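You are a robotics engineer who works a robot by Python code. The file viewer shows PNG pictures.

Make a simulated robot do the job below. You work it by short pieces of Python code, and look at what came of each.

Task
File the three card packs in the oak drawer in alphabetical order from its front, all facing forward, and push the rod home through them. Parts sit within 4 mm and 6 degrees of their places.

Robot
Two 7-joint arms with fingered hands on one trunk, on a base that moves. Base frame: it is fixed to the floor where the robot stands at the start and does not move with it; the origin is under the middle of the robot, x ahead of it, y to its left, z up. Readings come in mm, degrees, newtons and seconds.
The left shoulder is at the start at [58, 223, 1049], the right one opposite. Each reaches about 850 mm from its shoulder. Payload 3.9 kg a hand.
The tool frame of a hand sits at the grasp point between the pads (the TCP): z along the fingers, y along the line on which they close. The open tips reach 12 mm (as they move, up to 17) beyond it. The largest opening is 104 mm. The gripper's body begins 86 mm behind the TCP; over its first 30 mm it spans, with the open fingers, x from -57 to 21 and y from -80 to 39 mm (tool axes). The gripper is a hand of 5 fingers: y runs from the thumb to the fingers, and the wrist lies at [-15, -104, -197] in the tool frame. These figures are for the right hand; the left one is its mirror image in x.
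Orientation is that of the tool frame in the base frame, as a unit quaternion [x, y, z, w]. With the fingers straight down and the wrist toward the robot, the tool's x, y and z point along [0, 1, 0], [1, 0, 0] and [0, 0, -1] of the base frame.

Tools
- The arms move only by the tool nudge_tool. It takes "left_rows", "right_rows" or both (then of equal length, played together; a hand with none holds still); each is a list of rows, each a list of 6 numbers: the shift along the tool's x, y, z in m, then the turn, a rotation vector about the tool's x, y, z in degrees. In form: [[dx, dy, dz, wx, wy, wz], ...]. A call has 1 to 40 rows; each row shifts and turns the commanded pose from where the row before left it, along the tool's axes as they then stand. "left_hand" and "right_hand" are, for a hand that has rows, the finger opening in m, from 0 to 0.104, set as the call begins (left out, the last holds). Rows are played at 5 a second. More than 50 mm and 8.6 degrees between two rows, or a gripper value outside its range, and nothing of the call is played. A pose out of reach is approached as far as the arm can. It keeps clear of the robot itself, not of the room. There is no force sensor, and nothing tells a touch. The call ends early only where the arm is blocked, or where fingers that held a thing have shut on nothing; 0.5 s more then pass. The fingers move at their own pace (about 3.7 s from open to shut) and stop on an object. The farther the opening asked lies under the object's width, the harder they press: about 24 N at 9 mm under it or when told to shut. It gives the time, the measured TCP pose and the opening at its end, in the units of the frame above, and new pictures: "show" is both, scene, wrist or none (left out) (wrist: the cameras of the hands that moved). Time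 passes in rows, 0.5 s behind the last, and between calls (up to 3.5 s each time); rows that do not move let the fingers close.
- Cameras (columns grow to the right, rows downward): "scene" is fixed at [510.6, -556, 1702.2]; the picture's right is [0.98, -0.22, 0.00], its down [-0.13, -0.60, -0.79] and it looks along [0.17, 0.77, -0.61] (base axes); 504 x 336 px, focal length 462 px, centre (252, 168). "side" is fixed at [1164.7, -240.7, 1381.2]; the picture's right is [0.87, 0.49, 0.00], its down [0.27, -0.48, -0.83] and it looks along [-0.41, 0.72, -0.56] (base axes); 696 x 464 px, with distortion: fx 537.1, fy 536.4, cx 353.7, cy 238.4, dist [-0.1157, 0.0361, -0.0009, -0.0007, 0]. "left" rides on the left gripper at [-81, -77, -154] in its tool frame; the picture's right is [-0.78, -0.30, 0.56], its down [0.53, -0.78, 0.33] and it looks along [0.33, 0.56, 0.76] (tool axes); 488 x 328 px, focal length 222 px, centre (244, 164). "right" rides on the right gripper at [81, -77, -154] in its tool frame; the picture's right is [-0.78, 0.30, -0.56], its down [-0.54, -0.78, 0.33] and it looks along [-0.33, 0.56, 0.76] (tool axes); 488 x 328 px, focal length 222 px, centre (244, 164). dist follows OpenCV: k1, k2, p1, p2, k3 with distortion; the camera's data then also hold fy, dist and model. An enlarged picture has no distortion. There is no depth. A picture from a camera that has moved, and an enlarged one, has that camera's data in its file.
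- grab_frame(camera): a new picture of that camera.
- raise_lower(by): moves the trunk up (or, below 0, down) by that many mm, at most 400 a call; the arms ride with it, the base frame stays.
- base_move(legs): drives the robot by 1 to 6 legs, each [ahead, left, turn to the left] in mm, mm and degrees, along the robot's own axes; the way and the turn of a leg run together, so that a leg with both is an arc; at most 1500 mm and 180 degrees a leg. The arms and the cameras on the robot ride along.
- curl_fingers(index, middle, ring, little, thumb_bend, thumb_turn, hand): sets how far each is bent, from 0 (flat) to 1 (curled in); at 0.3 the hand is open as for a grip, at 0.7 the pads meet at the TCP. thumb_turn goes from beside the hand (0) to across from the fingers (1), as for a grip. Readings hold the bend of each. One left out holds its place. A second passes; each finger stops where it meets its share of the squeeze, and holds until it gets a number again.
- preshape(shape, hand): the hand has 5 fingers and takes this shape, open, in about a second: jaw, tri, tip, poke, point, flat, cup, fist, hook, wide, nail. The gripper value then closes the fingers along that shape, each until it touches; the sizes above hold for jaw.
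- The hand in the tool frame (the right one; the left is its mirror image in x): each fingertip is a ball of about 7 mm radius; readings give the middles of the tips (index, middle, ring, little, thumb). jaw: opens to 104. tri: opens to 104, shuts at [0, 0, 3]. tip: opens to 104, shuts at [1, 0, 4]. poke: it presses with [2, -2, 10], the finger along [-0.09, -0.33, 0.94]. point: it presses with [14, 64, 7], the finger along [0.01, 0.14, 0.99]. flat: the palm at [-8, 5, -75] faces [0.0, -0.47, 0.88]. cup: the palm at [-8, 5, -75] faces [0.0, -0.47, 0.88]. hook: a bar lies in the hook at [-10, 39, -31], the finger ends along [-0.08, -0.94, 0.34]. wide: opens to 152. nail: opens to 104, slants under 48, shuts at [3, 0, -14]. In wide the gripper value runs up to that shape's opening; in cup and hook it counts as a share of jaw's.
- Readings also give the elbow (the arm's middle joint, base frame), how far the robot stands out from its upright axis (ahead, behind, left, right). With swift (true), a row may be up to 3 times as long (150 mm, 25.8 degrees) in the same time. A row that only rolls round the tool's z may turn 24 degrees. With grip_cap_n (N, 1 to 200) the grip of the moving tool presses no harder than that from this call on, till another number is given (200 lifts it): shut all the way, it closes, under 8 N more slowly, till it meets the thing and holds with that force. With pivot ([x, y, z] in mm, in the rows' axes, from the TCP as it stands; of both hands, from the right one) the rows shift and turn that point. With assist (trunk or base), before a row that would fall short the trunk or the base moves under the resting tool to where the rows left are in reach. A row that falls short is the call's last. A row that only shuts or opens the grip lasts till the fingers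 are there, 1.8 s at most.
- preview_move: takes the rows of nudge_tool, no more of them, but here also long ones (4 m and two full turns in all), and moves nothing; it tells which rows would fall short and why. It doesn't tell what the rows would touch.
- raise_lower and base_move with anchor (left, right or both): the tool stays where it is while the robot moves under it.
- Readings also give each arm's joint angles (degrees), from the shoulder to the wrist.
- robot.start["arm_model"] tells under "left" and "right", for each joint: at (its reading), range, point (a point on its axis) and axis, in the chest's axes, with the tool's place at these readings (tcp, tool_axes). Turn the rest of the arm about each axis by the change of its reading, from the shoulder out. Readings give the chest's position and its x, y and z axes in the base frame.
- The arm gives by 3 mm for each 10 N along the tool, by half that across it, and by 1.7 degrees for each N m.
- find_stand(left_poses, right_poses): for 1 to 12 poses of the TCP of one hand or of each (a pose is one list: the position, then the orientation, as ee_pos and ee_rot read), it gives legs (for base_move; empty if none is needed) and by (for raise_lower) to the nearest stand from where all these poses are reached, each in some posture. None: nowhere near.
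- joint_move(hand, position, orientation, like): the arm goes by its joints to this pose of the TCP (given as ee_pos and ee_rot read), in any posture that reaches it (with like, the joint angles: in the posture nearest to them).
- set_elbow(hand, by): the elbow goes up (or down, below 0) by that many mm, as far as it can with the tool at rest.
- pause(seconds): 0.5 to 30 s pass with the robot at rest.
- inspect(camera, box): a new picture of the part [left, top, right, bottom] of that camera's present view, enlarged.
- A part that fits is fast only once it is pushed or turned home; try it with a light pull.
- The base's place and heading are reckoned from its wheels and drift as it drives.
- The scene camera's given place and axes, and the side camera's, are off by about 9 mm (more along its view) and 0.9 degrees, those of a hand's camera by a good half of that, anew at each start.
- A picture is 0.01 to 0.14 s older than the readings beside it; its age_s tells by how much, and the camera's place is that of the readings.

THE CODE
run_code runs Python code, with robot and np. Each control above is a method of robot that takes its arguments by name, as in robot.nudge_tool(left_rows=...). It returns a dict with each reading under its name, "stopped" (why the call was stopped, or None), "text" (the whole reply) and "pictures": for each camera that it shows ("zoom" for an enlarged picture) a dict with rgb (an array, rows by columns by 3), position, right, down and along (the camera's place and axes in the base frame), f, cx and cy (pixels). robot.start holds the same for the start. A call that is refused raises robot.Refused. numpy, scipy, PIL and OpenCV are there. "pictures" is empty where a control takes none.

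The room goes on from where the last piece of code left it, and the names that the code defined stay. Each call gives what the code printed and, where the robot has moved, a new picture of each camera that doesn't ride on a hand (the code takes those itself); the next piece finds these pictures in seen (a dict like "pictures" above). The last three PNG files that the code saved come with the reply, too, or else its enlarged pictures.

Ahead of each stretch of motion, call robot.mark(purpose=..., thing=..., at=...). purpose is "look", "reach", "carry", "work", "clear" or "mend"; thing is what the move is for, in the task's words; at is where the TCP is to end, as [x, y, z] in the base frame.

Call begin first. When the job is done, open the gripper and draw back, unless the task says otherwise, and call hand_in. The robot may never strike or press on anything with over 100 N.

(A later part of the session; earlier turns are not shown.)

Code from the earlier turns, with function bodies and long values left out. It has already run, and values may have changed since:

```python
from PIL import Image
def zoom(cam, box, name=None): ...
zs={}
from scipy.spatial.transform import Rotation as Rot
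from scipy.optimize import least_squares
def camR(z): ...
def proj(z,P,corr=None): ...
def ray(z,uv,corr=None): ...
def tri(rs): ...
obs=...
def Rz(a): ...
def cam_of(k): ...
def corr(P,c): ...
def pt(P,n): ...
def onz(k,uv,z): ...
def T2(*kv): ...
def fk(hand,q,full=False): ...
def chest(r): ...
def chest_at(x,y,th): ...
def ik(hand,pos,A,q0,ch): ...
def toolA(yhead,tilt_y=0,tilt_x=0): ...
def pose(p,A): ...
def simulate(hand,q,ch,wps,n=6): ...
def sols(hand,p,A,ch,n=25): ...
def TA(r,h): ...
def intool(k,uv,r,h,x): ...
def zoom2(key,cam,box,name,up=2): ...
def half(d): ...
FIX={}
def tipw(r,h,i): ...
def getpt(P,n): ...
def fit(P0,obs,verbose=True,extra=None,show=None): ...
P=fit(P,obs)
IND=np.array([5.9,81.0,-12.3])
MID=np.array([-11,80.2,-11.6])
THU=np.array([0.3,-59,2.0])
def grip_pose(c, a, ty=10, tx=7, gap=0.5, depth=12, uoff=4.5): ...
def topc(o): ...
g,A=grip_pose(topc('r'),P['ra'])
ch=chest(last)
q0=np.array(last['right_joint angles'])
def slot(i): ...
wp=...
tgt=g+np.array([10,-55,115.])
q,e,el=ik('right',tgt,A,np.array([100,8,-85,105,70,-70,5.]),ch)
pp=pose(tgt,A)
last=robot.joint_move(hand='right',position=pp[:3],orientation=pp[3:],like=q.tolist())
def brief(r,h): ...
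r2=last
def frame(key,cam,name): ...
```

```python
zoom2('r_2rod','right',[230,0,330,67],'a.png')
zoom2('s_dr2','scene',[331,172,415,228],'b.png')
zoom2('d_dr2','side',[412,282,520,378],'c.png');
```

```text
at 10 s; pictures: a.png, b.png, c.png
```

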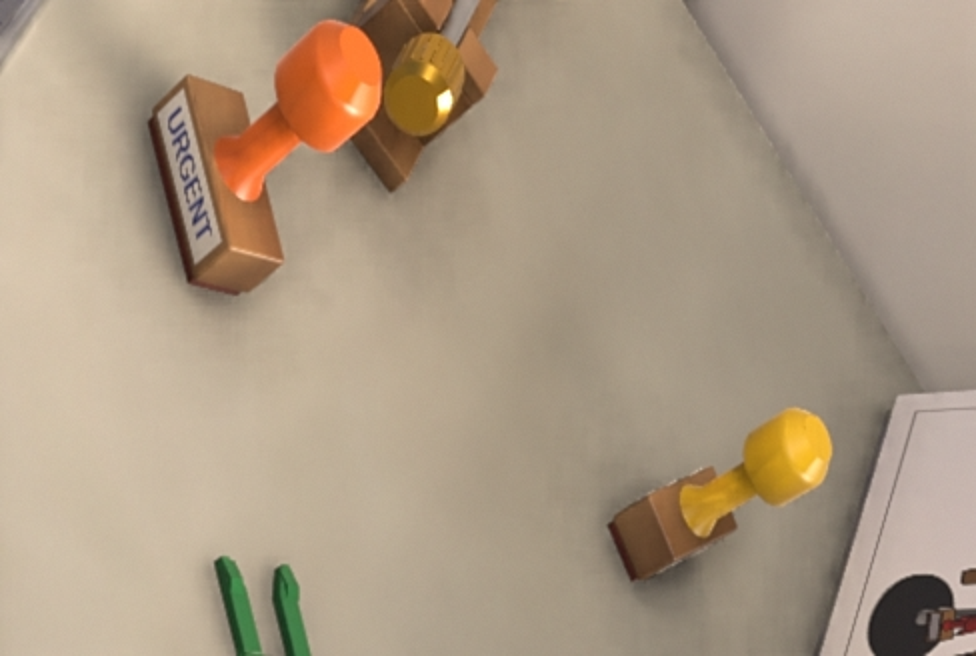

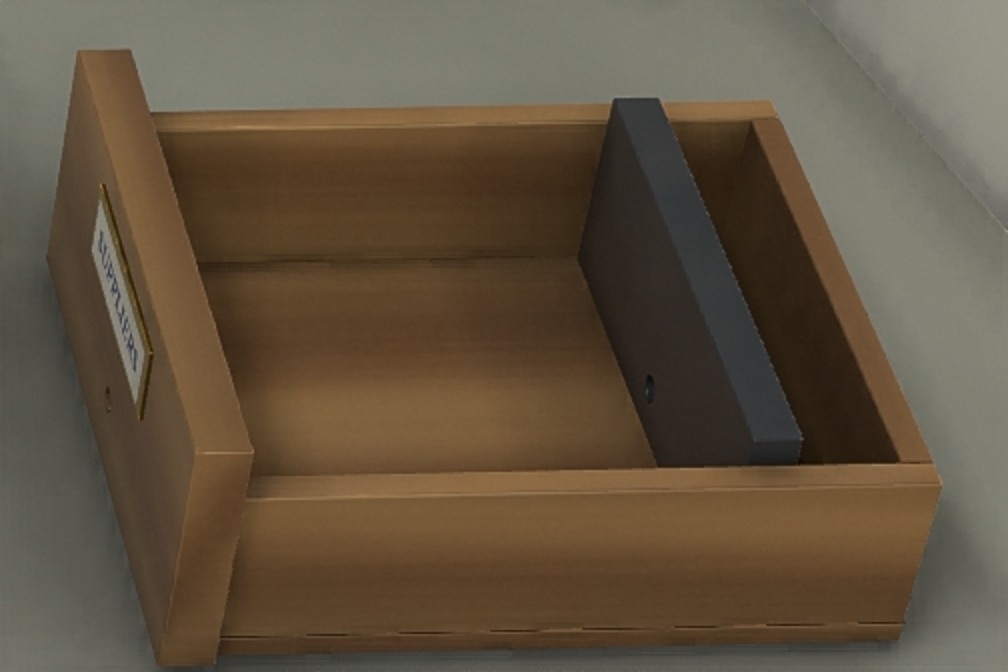

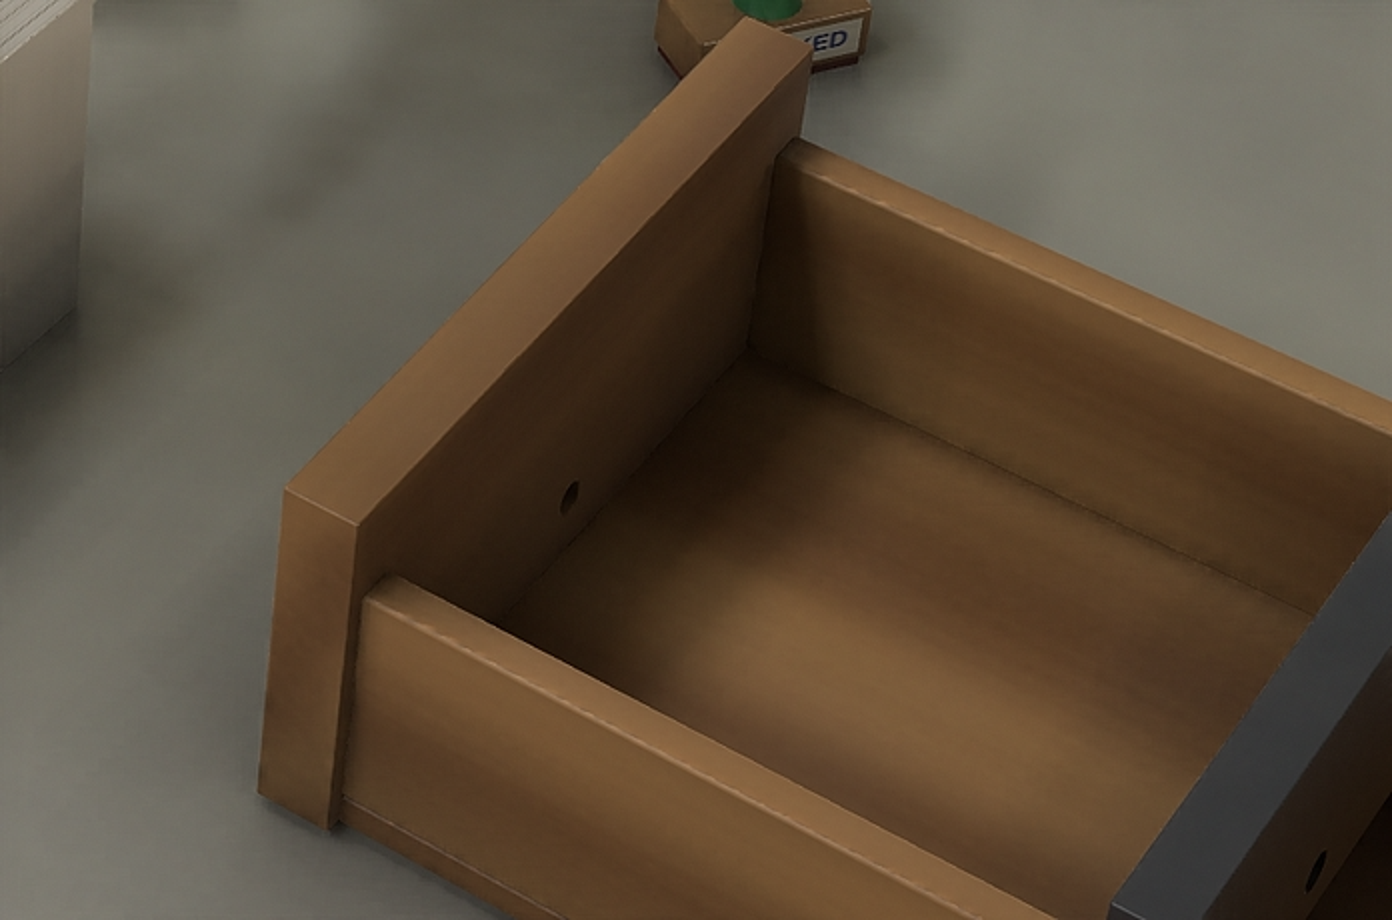

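```python
obs['r_2red']=half({'r_tfr':(708,168),'r_tnr':(466,624),'r_tnf':(301,523),'r_bnf':(182,536),'r_bff':(443,143),'r_bnr':(322,619)})
obs['r_2blue']=half({'b_bff':(323,69),'b_tff':(528,191),'b_tfr':(786,238),'b_bfr':(551,117),'b_hole':(167,574)})
obs['r_2rod']=half({'knob':(415,105),'urg':(345,60),'copy':(806,441)})
for i,n in enumerate(['ind','mid','ring','lit','th']): FIX['F2'+n]=tipw(r2,'right',i)
obs['d_h2']={'F2th':(189,333),'F2ind':(379,213),'F2mid':(425,216),'F2ring':(467,206)}
obs['s_dr2']=half({'p_tno':(194,453),'p_tni':(253,452),'p_tfo':(78,50),'p_tfi':(130,49),'p_bno':(159,667),'p_bni':(215,665),'p_bfo':(47,258),'f_nf':(754,442),'f_nr':(802,440),'f_ff':(614,98),'f_fr':(659,98),'f_holef':(650,388),'p_holeo':(108,400),'w_flf':(579,259),'k_tn':(942,486),'k_tf':(771,100),'k_bn':(900,640)})
obs['d_dr2']=half({'p_tno':(284,489),'p_tni':(357,526),'p_tfo':(746,16),'p_tfi':(812,44),'p_bno':(258,793),'p_bni':(329,830),'w_fi':(777,157),'w_fo':(797,137),'w_ni':(388,573),'w_no':(364,596),'w_flp':(749,348),'p_holei':(570,498),'f_holer':(1316,872),'f_nf':(1112,905)})
del obs['s_dr']
P.update(wi=128.,fl=6.)
_pt0=pt
def pt(P,n):
    if n.startswith('w_'):
        s=n[2:]
        if s=='flp': l=[P['pt'],P['wi']/2,P['fl']]
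        elif s=='flf': l=[P['fx'],P['wi']/2,P['fl']]
        else: l=[P['pt'],(P['wi'] if s[1]=='i' else P['dw'])/2*(1 if s[0]=='f' else -1),P['dh']]
        return Rz(P['da'])@np.array(l)+[P['dx'],P['dy'],P['z0']]
    return _pt0(P,n)
P=fit(P,obs)
```

```text
s_blue {'b_bff': (0.4, -1.7)}
d_green {'g_bfr': (0.2, -1.1)}
l_green {'g_tfr': (0.1, -1.5), 'p_bfo': (1.3, 1.1)}
d_dr {'k_tn': (-2.4, 4.3)}
r_1 {'p_bfo': (-4.2, 1.8)}
d_h1 {'F1th': (-2.2, -0.4), 'F1ring': (-0.7, 0.4), 'F1lit': (-2.2, 0.4)}
s_h1 {'F1th': (-1.3, 0.3), 'F1ring': (0.7, 0.1)}
s_lh {'F1Lth': (-0.8, -0.8), 'F1Lind': (0.6, 0.3)}
r_f1 {'F1ind': (-0.4, 0.8), 'F1mid': (0.6, -0.6)}
d_h2 {'F2th': (-0.9, -0.4), 'F2ind': (0.9, 0.5), 'F2mid': (-0.4, -0.1), 'F2ring': (0.3, -0.0)}
z0=752.8±0.7, W=125.1±0.3, H=74.7±0.3, T=39.2±0.2, hh=11.8±0.3, rx=736.4±0.3, ry=728.9±0.4, ra=1.0±0.2, bx=811.2±0.3, by=540.4±0.2, ba=10.7±0.2, gx=851.4±0.5, gy=353.3±0.6, ga=-11.6±0.2, dx=973.1±0.6, dy=389.0±0.7, da=-10.1±0.1, pw=150.2±0.5, ph=69.6±0.3, pt=13.5±0.2, dl=180.4±0.6, dw=142.7±0.7, dh=51.3±0.4, fx=136.1±0.4, ft=11.4±0.3, fw=128.1±0.6, fh=59.0±0.4, scene0=-8.0±2.8, scene1=5.5±2.0, scene2=1.6±3.2, scene3=-0.3±0.1, scene4=0.3±0.1, scene5=0.3±0.1, side0=-8.0±2.0, side1=-4.1±1.0, side2=8.6±2.4, side3=0.0±0.1, side4=-0.1±0.1, side5=-0.9±0.1, left0=-3.2±1.4, left1=-7.3±1.0, left2=-5.5±1.0, left3=-0.5±0.2, left4=0.2±0.1, left5=0.1±0.2, right0=2.7±0.7, right1=1.0±0.7, right2=9.9±0.5, right3=0.0±0.1, right4=-0.4±0.1, right5=0.6±0.1, rod_tip0=708.8±1.4, rod_tip1=1316.6±3.9, rod_tip2=778.0±1.7, knob0=721.8±1.0, knob1=1140.5±2.8, knob2=777.7±1.5, urg0=699.5±0.9, urg1=1082.7±2.2, urg2=803.3±1.3, copy0=844.7±1.1, copy1=1162.7±2.5, copy2=802.7±1.3, dhh=17.9±0.4, wst0=871.6±0.8, wst1=697.7±0.8, wst2=802.8±1.1, gst0=970.5±1.4, gst1=541.0±1.7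, gst2=800.1±1.9, bst0=1019.2±1.5, bst1=632.5±1.8, bst2=800.1±2.0, post0=966.1±1.4, post1=772.3±1.2, post2=824.0±1.7, ox=0.0±1.8, oy=2.9±2.2, oa=0.2±0.3, wi=129.6±0.8, fl=5.7±0.6
at 10 s; pictures: none, as the robot has not moved
```

```python
CMD={'right':(tgt.copy(),A.copy()),'left':TA(last,'left')}
def plan(hand,wps,vmax=35,acc=12,wmax=7.5,blend=25,start=None):
    # wps: (pos, A[, speed in mm per row on the way to it])
    p0,A0=start or CMD[hand]
    ps=[np.array(p0,float)]+[np.array(w[0],float) for w in wps]; Rs=Rot.from_matrix([A0]+[w[1] for w in wps])
    vs=[w[2] if len(w)>2 else vmax for w in wps]
    Ls=[max(np.linalg.norm(ps[i+1]-ps[i]),np.degrees((Rs[i].inv()*Rs[i+1]).magnitude())*vs[i]/wmax,1e-3) for i in range(len(wps))]
    sk=np.r_[0,np.cumsum(Ls)]; N=2000; s=np.linspace(0,sk[-1],N); s[-1]=sk[-1]
    Q=Rs.as_quat()
    for i in range(1,len(Q)):
        if Q[i]@Q[i-1]<0: Q[i]*=-1
    K=np.c_[np.array(ps),Q]
    lin=lambda x: np.array([np.interp(x,sk,K[:,j]) for j in range(7)]).T
    X=lin(s)
    for i in range(1,len(ps)-1):
        b=min(blend if np.isscalar(blend) else blend[i-1],Ls[i-1]/2,Ls[i]/2)
        if b<=0: continue
        m=(s>sk[i]-b)&(s<sk[i]+b); t=((s[m]-sk[i]+b)/(2*b))[:,None]
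        X[m]=(1-t)**2*lin(sk[i]-b)+2*t*(1-t)*K[i]+t**2*lin(sk[i]+b)
    v=np.array(vs,float)[np.clip(np.searchsorted(sk,s)-1,0,len(vs)-1)]; ds=s[1]; v[0]=v[-1]=0.3
    for i in range(1,N): v[i]=min(v[i],np.sqrt(v[i-1]**2+2*acc*ds))
    for i in range(N-2,-1,-1): v[i]=min(v[i],np.sqrt(v[i+1]**2+2*acc*ds))
    t=np.r_[0,np.cumsum(2*ds/(v[1:]+v[:-1]))]; n=max(1,int(np.ceil(t[-1])))
    Y=np.array([np.interp(np.linspace(0,t[-1],n+1),t,X[:,j]) for j in range(7)]).T
    rows=[];poses=[]
    for i in range(n):
        Ra=Rot.from_quat(Y[i,3:]);Rb=Rot.from_quat(Y[i+1,3:])
        rows.append([float(x) for x in np.r_[Ra.inv().apply(Y[i+1,:3]-Y[i,:3])/1000,np.degrees((Ra.inv()*Rb).as_rotvec())]]); poses.append((Y[i+1,:3],Rb.as_matrix()))
    return rows,poses
def go(hand,wps,opening=None,extra={},**kw):
    global last
    rows,poses=plan(hand,wps,**kw)
    a={hand+'_rows':rows}; a.update(extra)
    if opening is not None: a[hand+'_hand']=opening
    last=robot.nudge_tool(**a); CMD[hand]=poses[-1]
    brief(last,hand); t,B=TA(last,hand)
    print('  rows',len(rows),'pos err',t-poses[-1][0],'rot err',np.degrees(Rot.from_matrix(B@poses[-1][1].T).as_rotvec()))
    if last['stopped']: print(last['text'])
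    return last
def prev(hand,wps,**kw):
    rows,poses=plan(hand,wps,**kw); print(len(rows),'rows:',robot.preview_move(**{hand+'_rows':rows})['text']); return poses
IND=np.array([5.9,82.7,-13.8]); MID=np.array([-10.7,82.7,-13.5]); THU=np.array([0.3,-57,2.5])
g,A=grip_pose(topc('r'),P['ra'],tx=7.5,gap=1.0,depth=13); R_=Rz(P['ra'])
for n,v in [('ind',IND),('mid',MID),('thu',THU)]: print(n,R_.T@(g+A@np.array(v)-topc('r')))
wps=[(g+R_@[0,9,40],A),(g+R_@[0,7,2],A,14),(g,A,4)]
prev('right',wps)
go('right',wps); r3=last
zoom2('r_3','right',[130,70,350,328],'a.png'); zoom2('l_3','left',[370,20,488,150],'b.png'); zs['d_3']=zoom('side',[335,140,470,230],'c.png')
```

```text
ind [ -3.7  70.5 -14.3]
mid [ 12.7  70.5 -11.7]
thu [  1.5 -70.1 -11.3]
10 rows: every row is in reach
right fingertips at the last pose, as now bent (base frame): [[731.0, 800.0, 813.0], [748.0, 800.0, 815.0], [764.0, 801.0, 822.0], [778.0, 799.0, 846.0], [736.0, 634.0, 837.0]]
stopped: None t 13.5
  ee_pos [738.2, 715.5, 810.8]
  ee_rot [-0.002, 0.994, -0.065, 0.086]
  width 151.9
  shape wide
  bend [0.14, 0.16, 0.13, 0.0, 0.0, 1.0]
  fingertips [[6.2, 82.2, -14.2], [-10.5, 82.8, -13.5], [-27.6, 82.7, -17.2], [-46.5, 77.8, -37.9], [0.5, -83.7, -15.5]]
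  joint angles [91.6, 1.4, -87.6, 102.7, 65.7, -67.5, 14.5]
  elbow [776.8, 337.9, 1004.7]
  chest [399.3, 524.2, 1054.8] base [381.4, 521.0, 4.5]
  rows 10 pos err [-1.1 -0.1 -0.6] rot err [-0.1  0.2 -0.1]
at 14 s; pictures: scene, side, a.png, b.png, c.png
```

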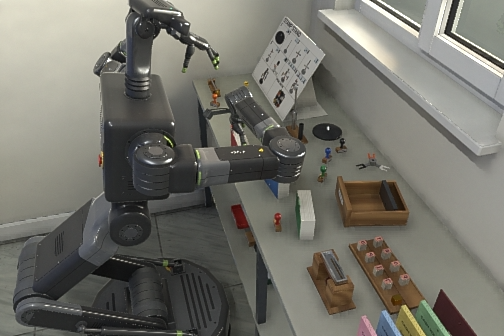

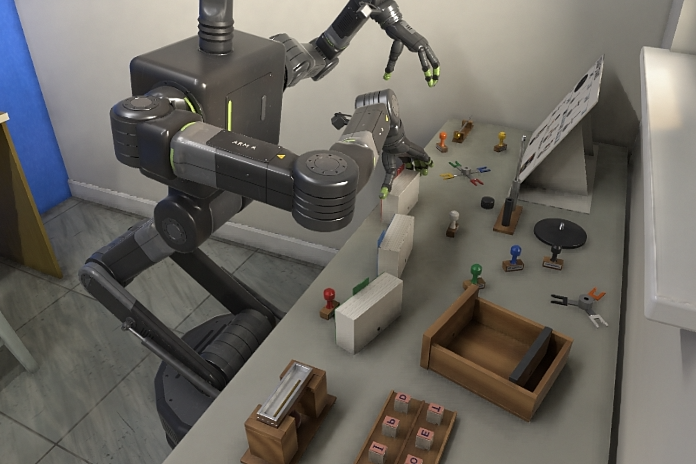

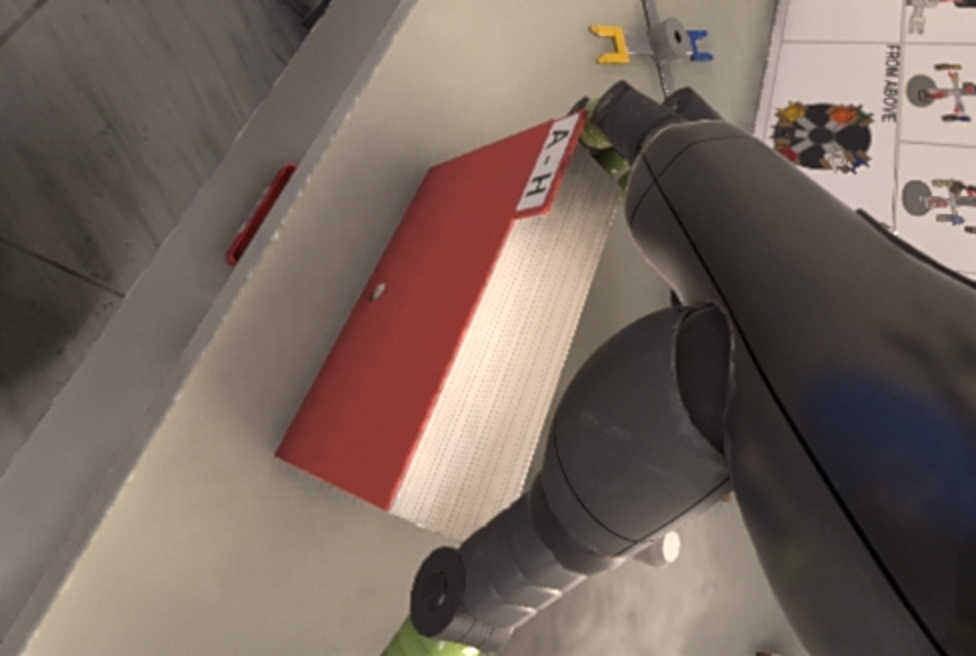

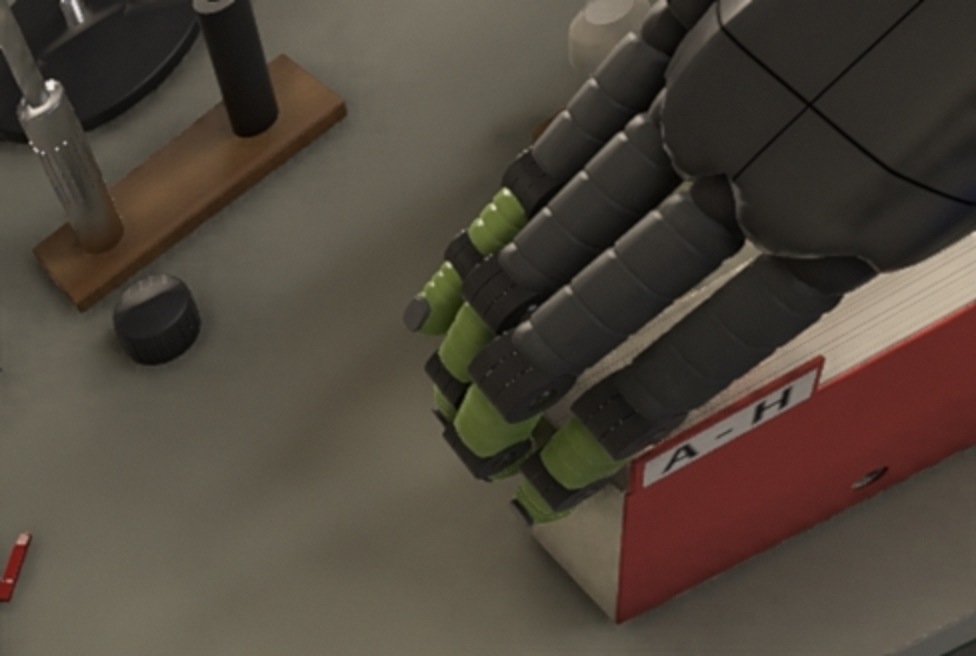

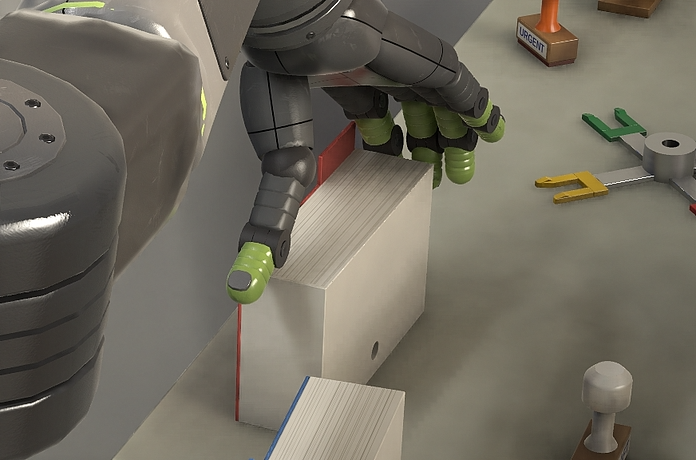

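```python
import cv2
def packpts():
    d={}
    for a in 'tb':
        for b in 'nf':
            for c in 'fr':
                d[a+b+c]=np.array([P['T']/2*(1 if c=='r' else -1),P['W']/2*(1 if b=='f' else -1),0 if a=='t' else -P['H']])
    d['hole']=np.array([-P['T']/2,0,P['hh']-P['H']]); d['holer']=np.array([P['T']/2,0,P['hh']-P['H']])
    return d
def pj(k,X): return proj(zs[k],X,corr(P,cam_of(k)))
def fitpack(o,c0,R0):
    d=packpts()
    def f(v):
        R=Rot.from_rotvec(np.radians(v[3:])).as_matrix()@R0; r=[]
        for k,ob in o.items():
            X=np.array([R@d[n]+v[:3] for n in ob]); ppm=zs[k]['f']/((X-zs[k]['position'])@zs[k]['along'])
            r+=list(((pj(k,X)-np.array(list(ob.values())))/ppm[:,None]).ravel())
        return r
    s=least_squares(f,np.r_[c0,0,0,0],loss='soft_l1',f_scale=0.6); R=Rot.from_rotvec(np.radians(s.x[3:])).as_matrix()@R0
    print('top centre',s.x[:3],'yaw,pitch,roll',Rot.from_matrix(R).as_euler('ZYX',degrees=True),'res',np.array(s.fun).round(1))
    return s.x[:3],R
o3={'r_3':half({'bff':(429,169),'bnf':(275,457),'tnf':(387,511),'hole':(378,292)}),'l_3':half({'bff':(618,624),'tff':(628,495),'hole':(870,477)}),'d_3':{'tnr':(325,289),'tfr':(432,165),'bfr':(425,311),'bnf':(235,420),'holer':(374,350)}}
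for k in o3: fitpack({k:o3[k]},topc('r'),Rz(P['ra']))
fitpack(o3,topc('r'),Rz(P['ra'])); print(topc('r'))
last=robot.curl_fingers(thumb_bend=0.45,hand='right'); brief(last,'right'); r4=last
zoom2('r_4','right',[130,70,350,328],'a.png'); zoom2('l_4','left',[370,20,488,150],'b.png'); zs['d_4']=zoom('side',[335,140,470,230],'c.png')
```

```text
top centre [735.9 725.7 827.9] yaw,pitch,roll [2.2 0.5 0. ] res [ 0.2 -0.2  0.   0.   0.1 -0.1 -0.3  0.3]
top centre [735.8 727.3 830.7] yaw,pitch,roll [2.6 0.3 0.2] res [ 0. -0. -0. -0.  0. -0.]
top centre [735.3 727.2 827.2] yaw,pitch,roll [ 2.  -0.2 -0.1] res [-0.3 -0.2  0.3  0.1 -0.5 -0.2  0.2  0.1  0.2  0.2]
top centre [736.1 726.1 827.9] yaw,pitch,roll [ 2.   0.1 -0. ] res [ 1.   0.1  0.5 -0.3  0.1 -0.7  0.3  0.2  0.5 -0.3  0.3  0.3  0.6  0.4
 -0.2  0.1  0.7  0.1 -0.5 -0.2 -0.1  0.1  0.1  0.3]
[736.4 728.9 827.5]
stopped: None t 14.8
  ee_pos [738.1, 715.4, 811.2]
  ee_rot [-0.002, 0.994, -0.066, 0.087]
  width 129.2
  shape fingers
  bend [0.14, 0.15, 0.13, 0.0, 0.12, 1.0]
  fingertips [[5.9, 83.0, -15.1], [-11.5, 84.4, -14.1], [-27.6, 82.7, -17.2], [-46.5, 77.8, -37.9], [-20.8, -58.2, -3.6]]
  joint angles [91.6, 1.4, -87.6, 102.7, 65.7, -67.6, 14.5]
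  elbow [775.4, 334.9, 1002.8]
  chest [399.2, 524.0, 1054.8] base [381.4, 521.0, 4.5]
at 15 s; pictures: scene, side, a.png, b.png, c.png
```

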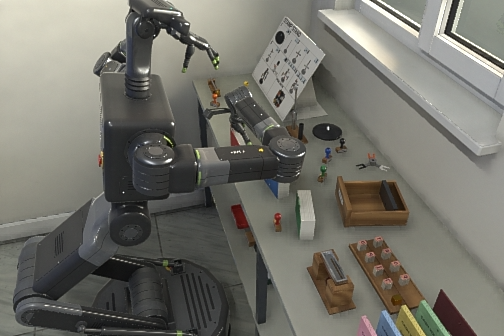

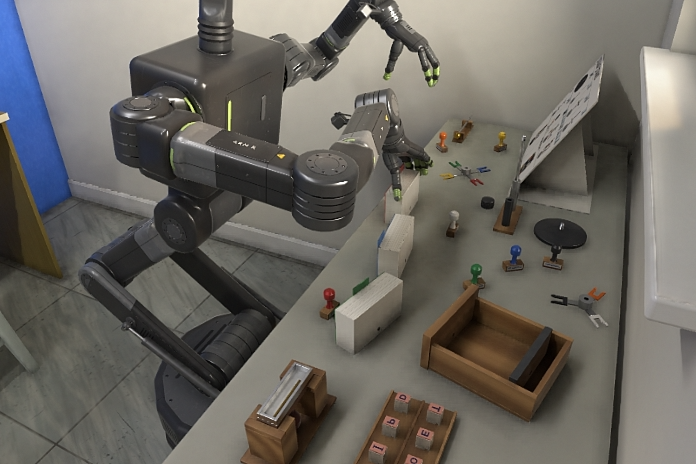

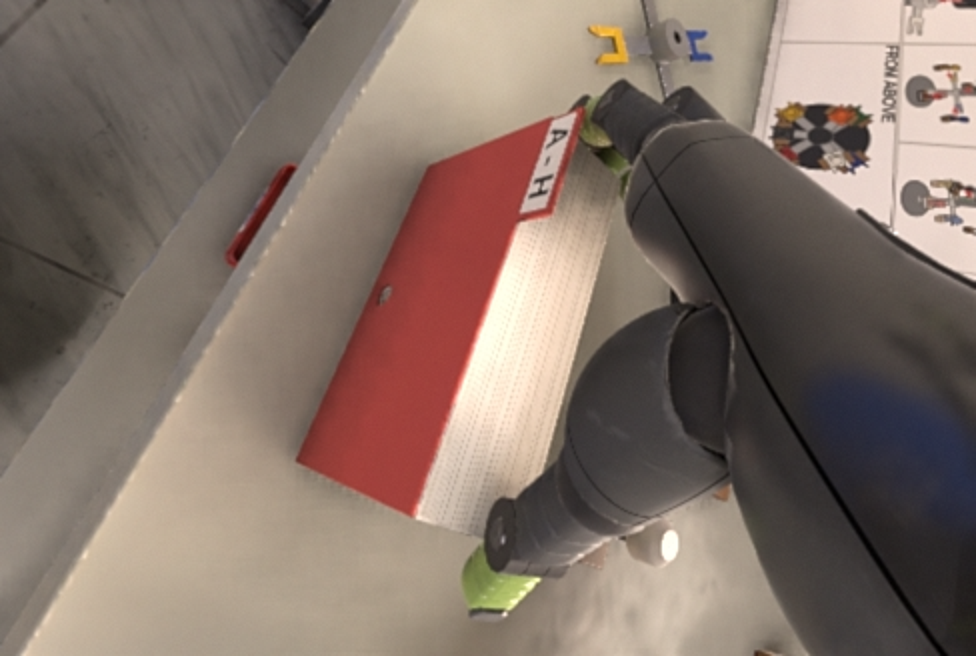

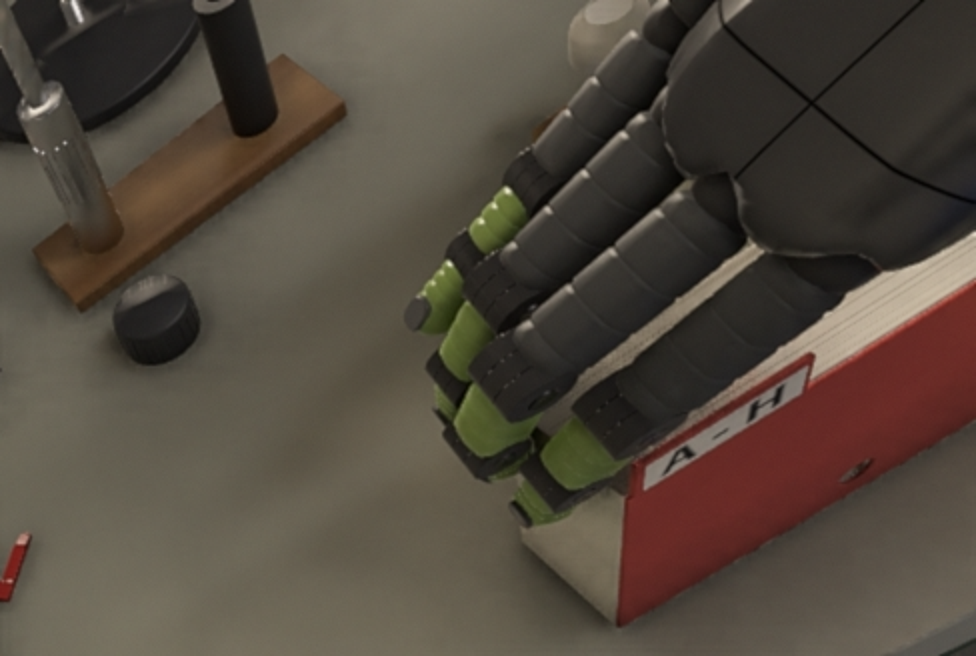

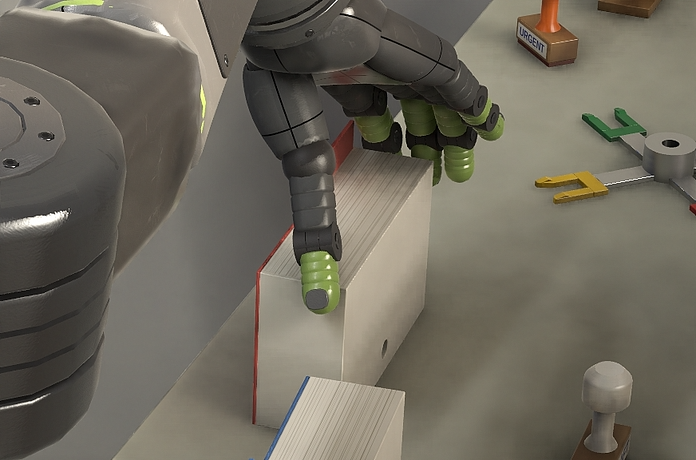

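```python
robot.mark(purpose='mend',thing='card pack A-H',at=g.round().tolist())
last=robot.curl_fingers(thumb_bend=0.2,thumb_turn=0.97,hand='right'); brief(last,'right'); r5=last
zoom2('r_5','right',[130,70,350,328],'a.png'); zoom2('l_5','left',[405,80,465,145],'b.png'); zs['d_5']=zoom('side',[335,140,470,230],'c.png')
```

```text
stopped: None t 16.0
  ee_pos [737.9, 715.7, 811.0]
  ee_rot [-0.002, 0.994, -0.065, 0.086]
  width 135.0
  shape fingers
  bend [0.14, 0.16, 0.13, 0.0, 0.26, 0.97]
  fingertips [[5.9, 83.0, -15.1], [-11.5, 84.4, -14.1], [-27.6, 82.7, -17.2], [-46.5, 77.8, -37.9], [1.6, -67.0, -1.0]]
  joint angles [91.5, 1.4, -87.6, 102.7, 65.7, -67.5, 14.5]
  elbow [777.3, 337.1, 1001.6]
  chest [399.2, 524.2, 1054.8] base [381.4, 521.0, 4.5]
at 16 s; pictures: scene, side, a.png, b.png, c.png
```

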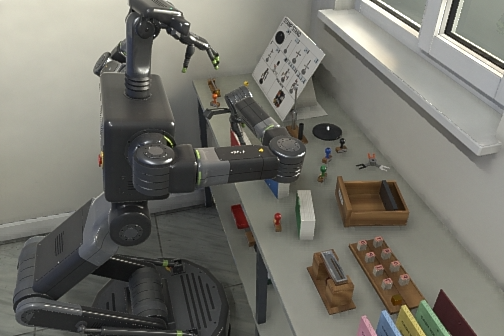

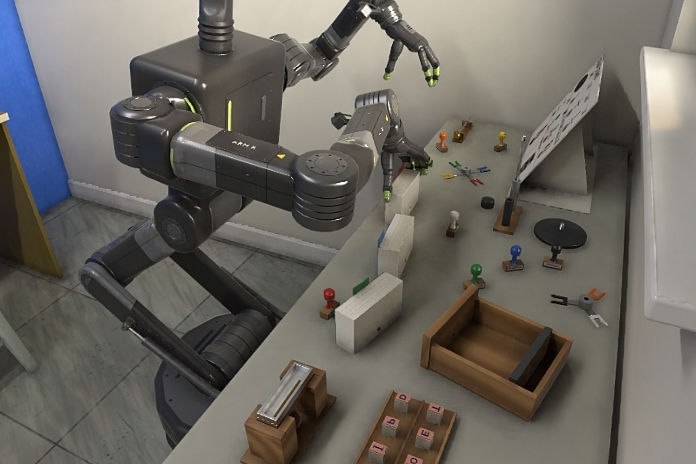

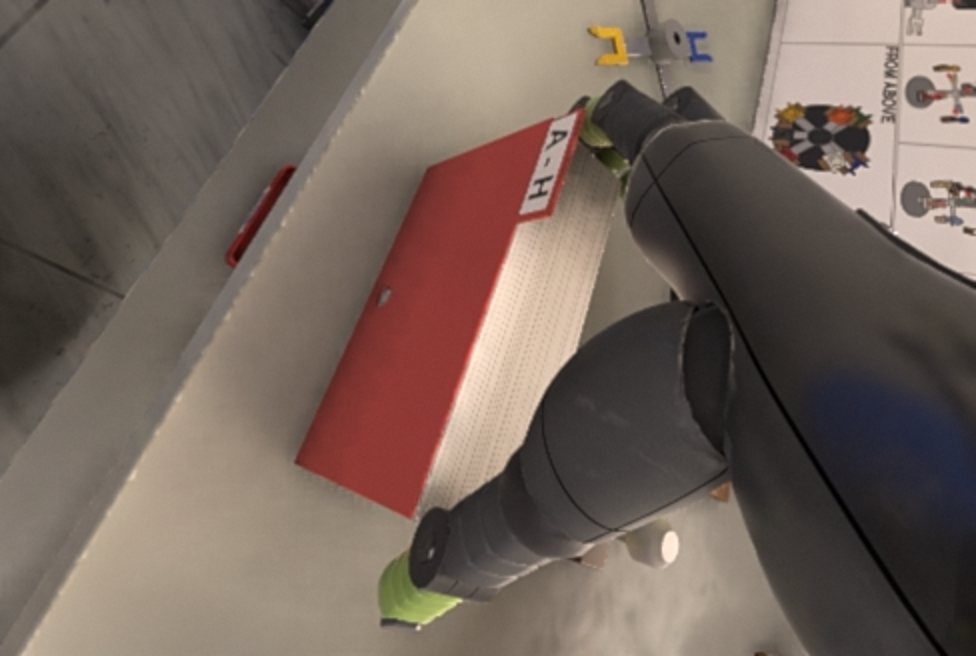

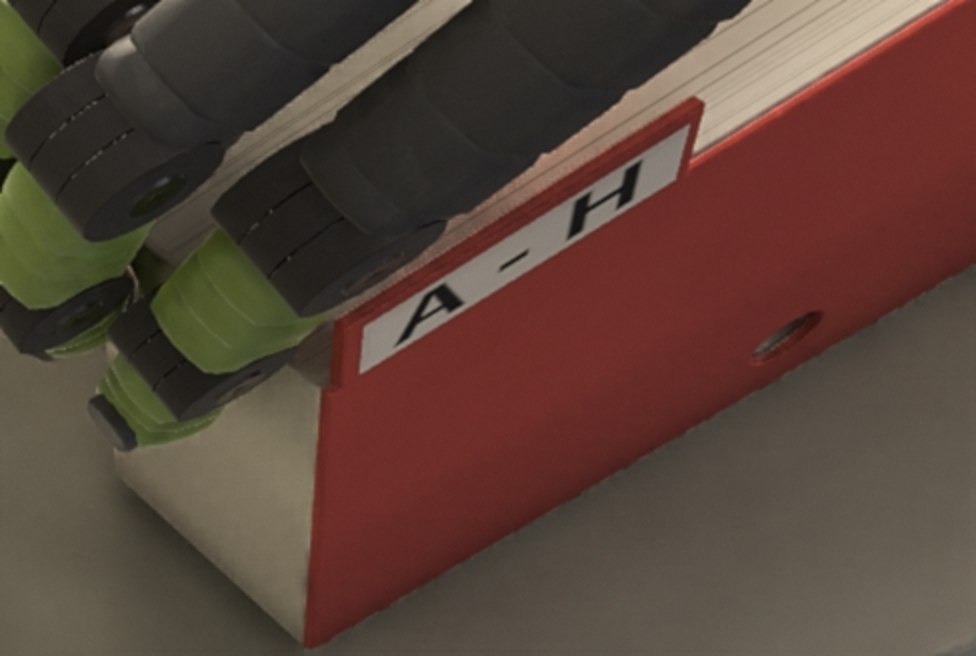

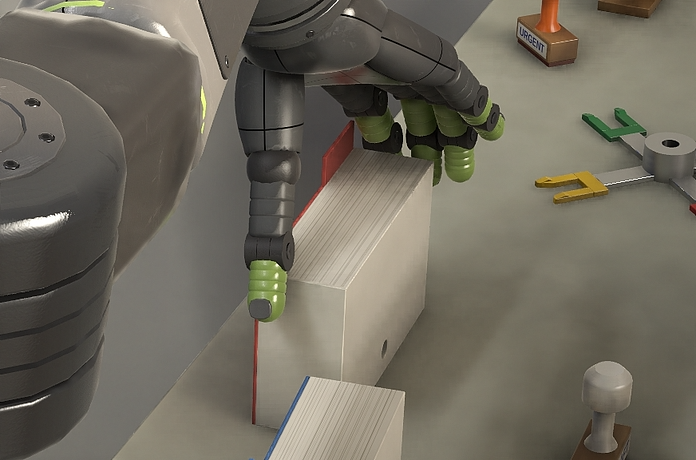

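```python
o5={'r_5':half({'bff':(426,168),'bnf':(295,462),'tnf':(412,518),'hole':(384,297)}),'l_5':half({'bff':(309,649),'tff':(328,399),'hole':(786,338)}),'d_5':{'tnr':(345,289),'tfr':(433,161),'bfr':(425,307),'bnf':(252,423),'holer':(384,349)}}
c5,R5=fitpack(o5,topc('r'),Rz(P['ra']))
for i in range(5): print(R5.T@(tipw(r5,'right',i)-c5))
a5=Rot.from_matrix(R5).as_euler('ZYX',degrees=True)[0]
IND=np.array([5.9,83,-15.1]); MID=np.array([-11.5,84.4,-14.1]); THU=np.array([0.5,-57.5,2.5])
g,A=grip_pose([c5[0],c5[1],827.6],a5,tx=6.5,gap=2.0,depth=10.5,uoff=4.0)
for n,v in [('ind',IND),('mid',MID),('thu',THU)]: print(n,R5.T@(g+A@np.array(v)-c5))
print(g-CMD['right'][0])
```

```text
top centre [738.9 728.4 827.6] yaw,pitch,roll [ 6.  -0.  -0.1] res [ 1.6 -0.   0.7  0.2  0.2 -0.8  0.8 -0.2  0.2 -0.   0.3 -0.   0.2  0.2
 -0.3  0.1  0.1  0.5 -0.5  0.1 -0.1  0.3 -0.1 -0. ]
[ -1.4  72.  -13.5]
[ 16.   71.7 -11.7]
[31.1 69.1 -5.7]
[45.9 65.6 18.3]
[-11.4 -78.2  -7.3]
ind [ -4.7  70.9 -11.3]
mid [12.7 72.1 -9.5]
thu [  0.9 -70.7 -12.1]
[ 3.1 -0.3  0.2]
at 16 s; pictures: none, as the robot has not moved
```

```python
robot.mark(purpose='mend',thing='card pack A-H',at=g.round().tolist())
go('right',[(g+[0.7,0,0.4],A,6)],wmax=3)
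last=robot.curl_fingers(thumb_bend=0.5,thumb_turn=0.97,hand='right'); brief(last,'right'); r6=last
zoom2('r_6','right',[130,70,350,328],'a.png'); zoom2('l_6','left',[405,80,465,145],'b.png'); zs['d_6']=zoom('side',[335,140,470,230],'c.png')
```

```text
stopped: None t 16.9
  ee_pos [742.8, 714.8, 811.7]
  ee_rot [-0.044, 0.993, -0.053, 0.091]
  width 135.2
  shape fingers
  bend [0.14, 0.16, 0.13, 0.0, 0.25, 0.98]
  fingertips [[6.3, 82.4, -13.7], [-11.4, 82.4, -12.6], [-27.6, 82.7, -17.2], [-46.5, 77.8, -37.9], [3.5, -67.1, -1.1]]
  joint angles [92.0, 2.7, -87.8, 102.2, 68.6, -64.4, 7.9]
  elbow [780.3, 332.9, 1003.8]
  chest [399.5, 524.2, 1053.8] base [381.4, 521.0, 4.5]
  rows 3 pos err [-0.3 -0.6 -0.4] rot err [-0.1 -0.2 -0.3]
stopped: None t 18.1
  ee_pos [743.1, 713.9, 812.9]
  ee_rot [-0.045, 0.993, -0.054, 0.091]
  width 131.4
  shape fingers
  bend [0.13, 0.16, 0.13, 0.0, 0.2, 1.0]
  fingertips [[6.2, 82.7, -16.3], [-10.9, 84.7, -13.6], [-27.6, 82.7, -17.2], [-46.5, 77.8, -37.9], [4.2, -61.8, -0.2]]
  joint angles [92.1, 2.6, -87.8, 102.0, 68.9, -64.5, 7.6]
  elbow [780.1, 335.3, 1001.6]
  chest [399.5, 524.0, 1053.8] base [381.5, 521.0, 4.5]
at 18 s; pictures: scene, side, a.png, b.png, c.png
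```

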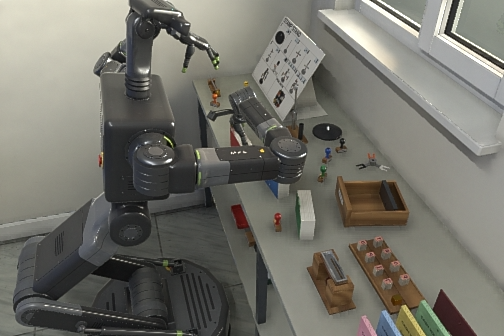

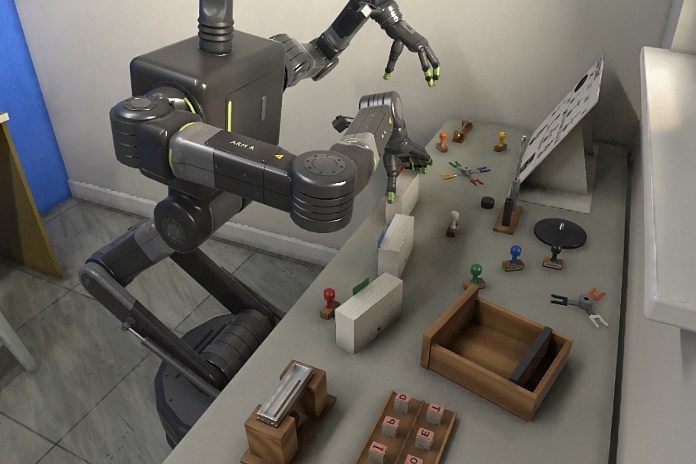

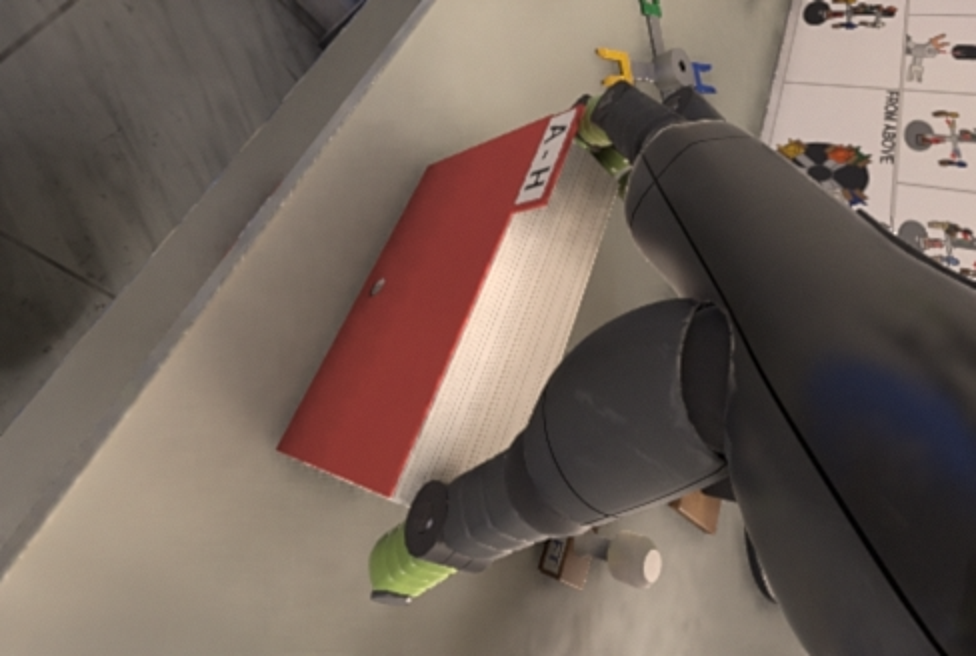

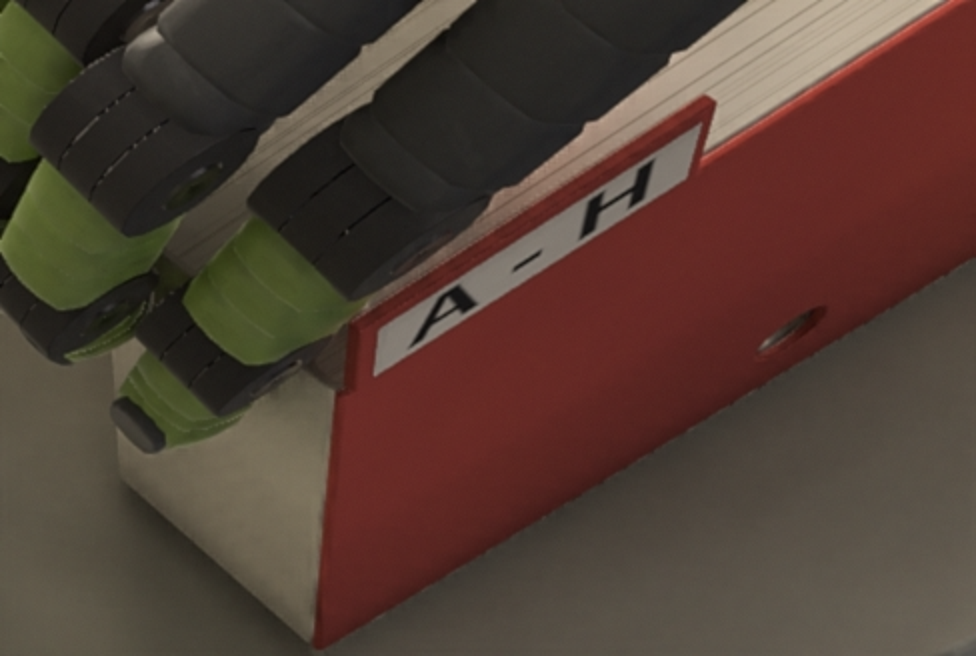

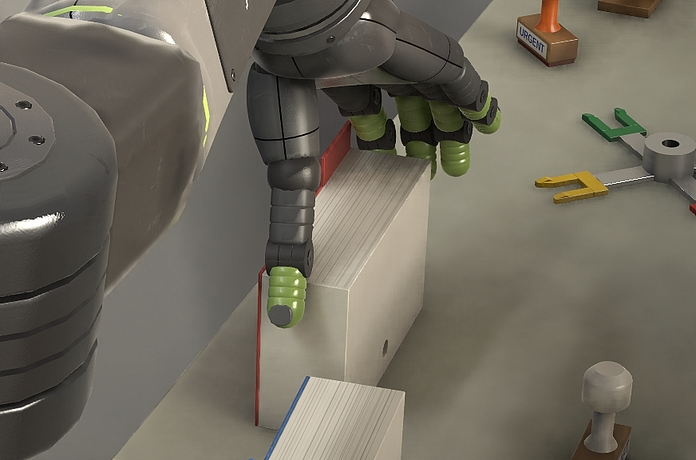

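```python
o6={'r_6':half({'bff':(427,166),'bnf':(276,449),'tnf':(391,497),'hole':(378,287)}),'l_6':half({'bff':(318,652),'tff':(342,402),'hole':(791,331)}),'d_6':{'tnr':(348,290),'tfr':(431,161),'bfr':(423,307),'bnf':(255,425),'holer':(385,348)}}
c6,R6=fitpack(o6,c5,R5)
for i in range(5): print(R6.T@(tipw(r6,'right',i)-c6))
t,B=TA(r6,'right'); print('in hand',B.T@(c6-t))
robot.mark(purpose='carry',thing='card pack A-H',at=[1007,371,818])
go('right',[(CMD['right'][0]+[0,0,14],A,5)]); r7=last
zoom2('r_7','right',[130,70,350,328],'a.png'); zoom2('l_7','left',[405,70,475,145],'b.png'); zs['d_7']=zoom('side',[335,140,470,230],'c.png')
```

```text
top centre [739.3 728.2 827.6] yaw,pitch,roll [ 7.1 -0.1 -0.1] res [ 0.7 -0.1  0.3  0.5 -0.2 -0.4 -0.1  0.1  0.2 -0.2 -0.  -0.1 -0.1  0.5
  0.1 -0.2  0.1  0.2 -0.3 -0.3 -0.   0.1 -0.1  0.3]
[-3.2 69.5 -9.4]
[14.1 70.8 -9.2]
[29.9 68.8 -2.6]
[44.7 66.  21.5]
[ -4.9 -75.9  -8.2]
in hand [ -0.3  12.8 -16.5]
stopped: None t 19.3
  ee_pos [744.2, 714.9, 825.9]
  ee_rot [-0.044, 0.994, -0.052, 0.091]
  width 122.3
  shape fingers
  bend [0.14, 0.16, 0.13, 0.0, 0.32, 0.98]
  fingertips [[6.6, 82.1, -14.7], [-10.4, 82.9, -13.6], [-27.6, 82.7, -17.2], [-46.5, 77.8, -37.9], [1.1, -53.8, 2.9]]
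  joint angles [93.2, 2.5, -86.4, 102.0, 70.3, -65.5, 7.6]
  elbow [779.9, 332.2, 1012.3]
  chest [399.3, 523.9, 1053.8] base [381.4, 521.0, 4.5]
  rows 4 pos err [ 1.1 -0.5 -0.2] rot err [ 0.  -0.1 -0.3]
at 19 s; pictures: scene, side, a.png, b.png, c.png
```

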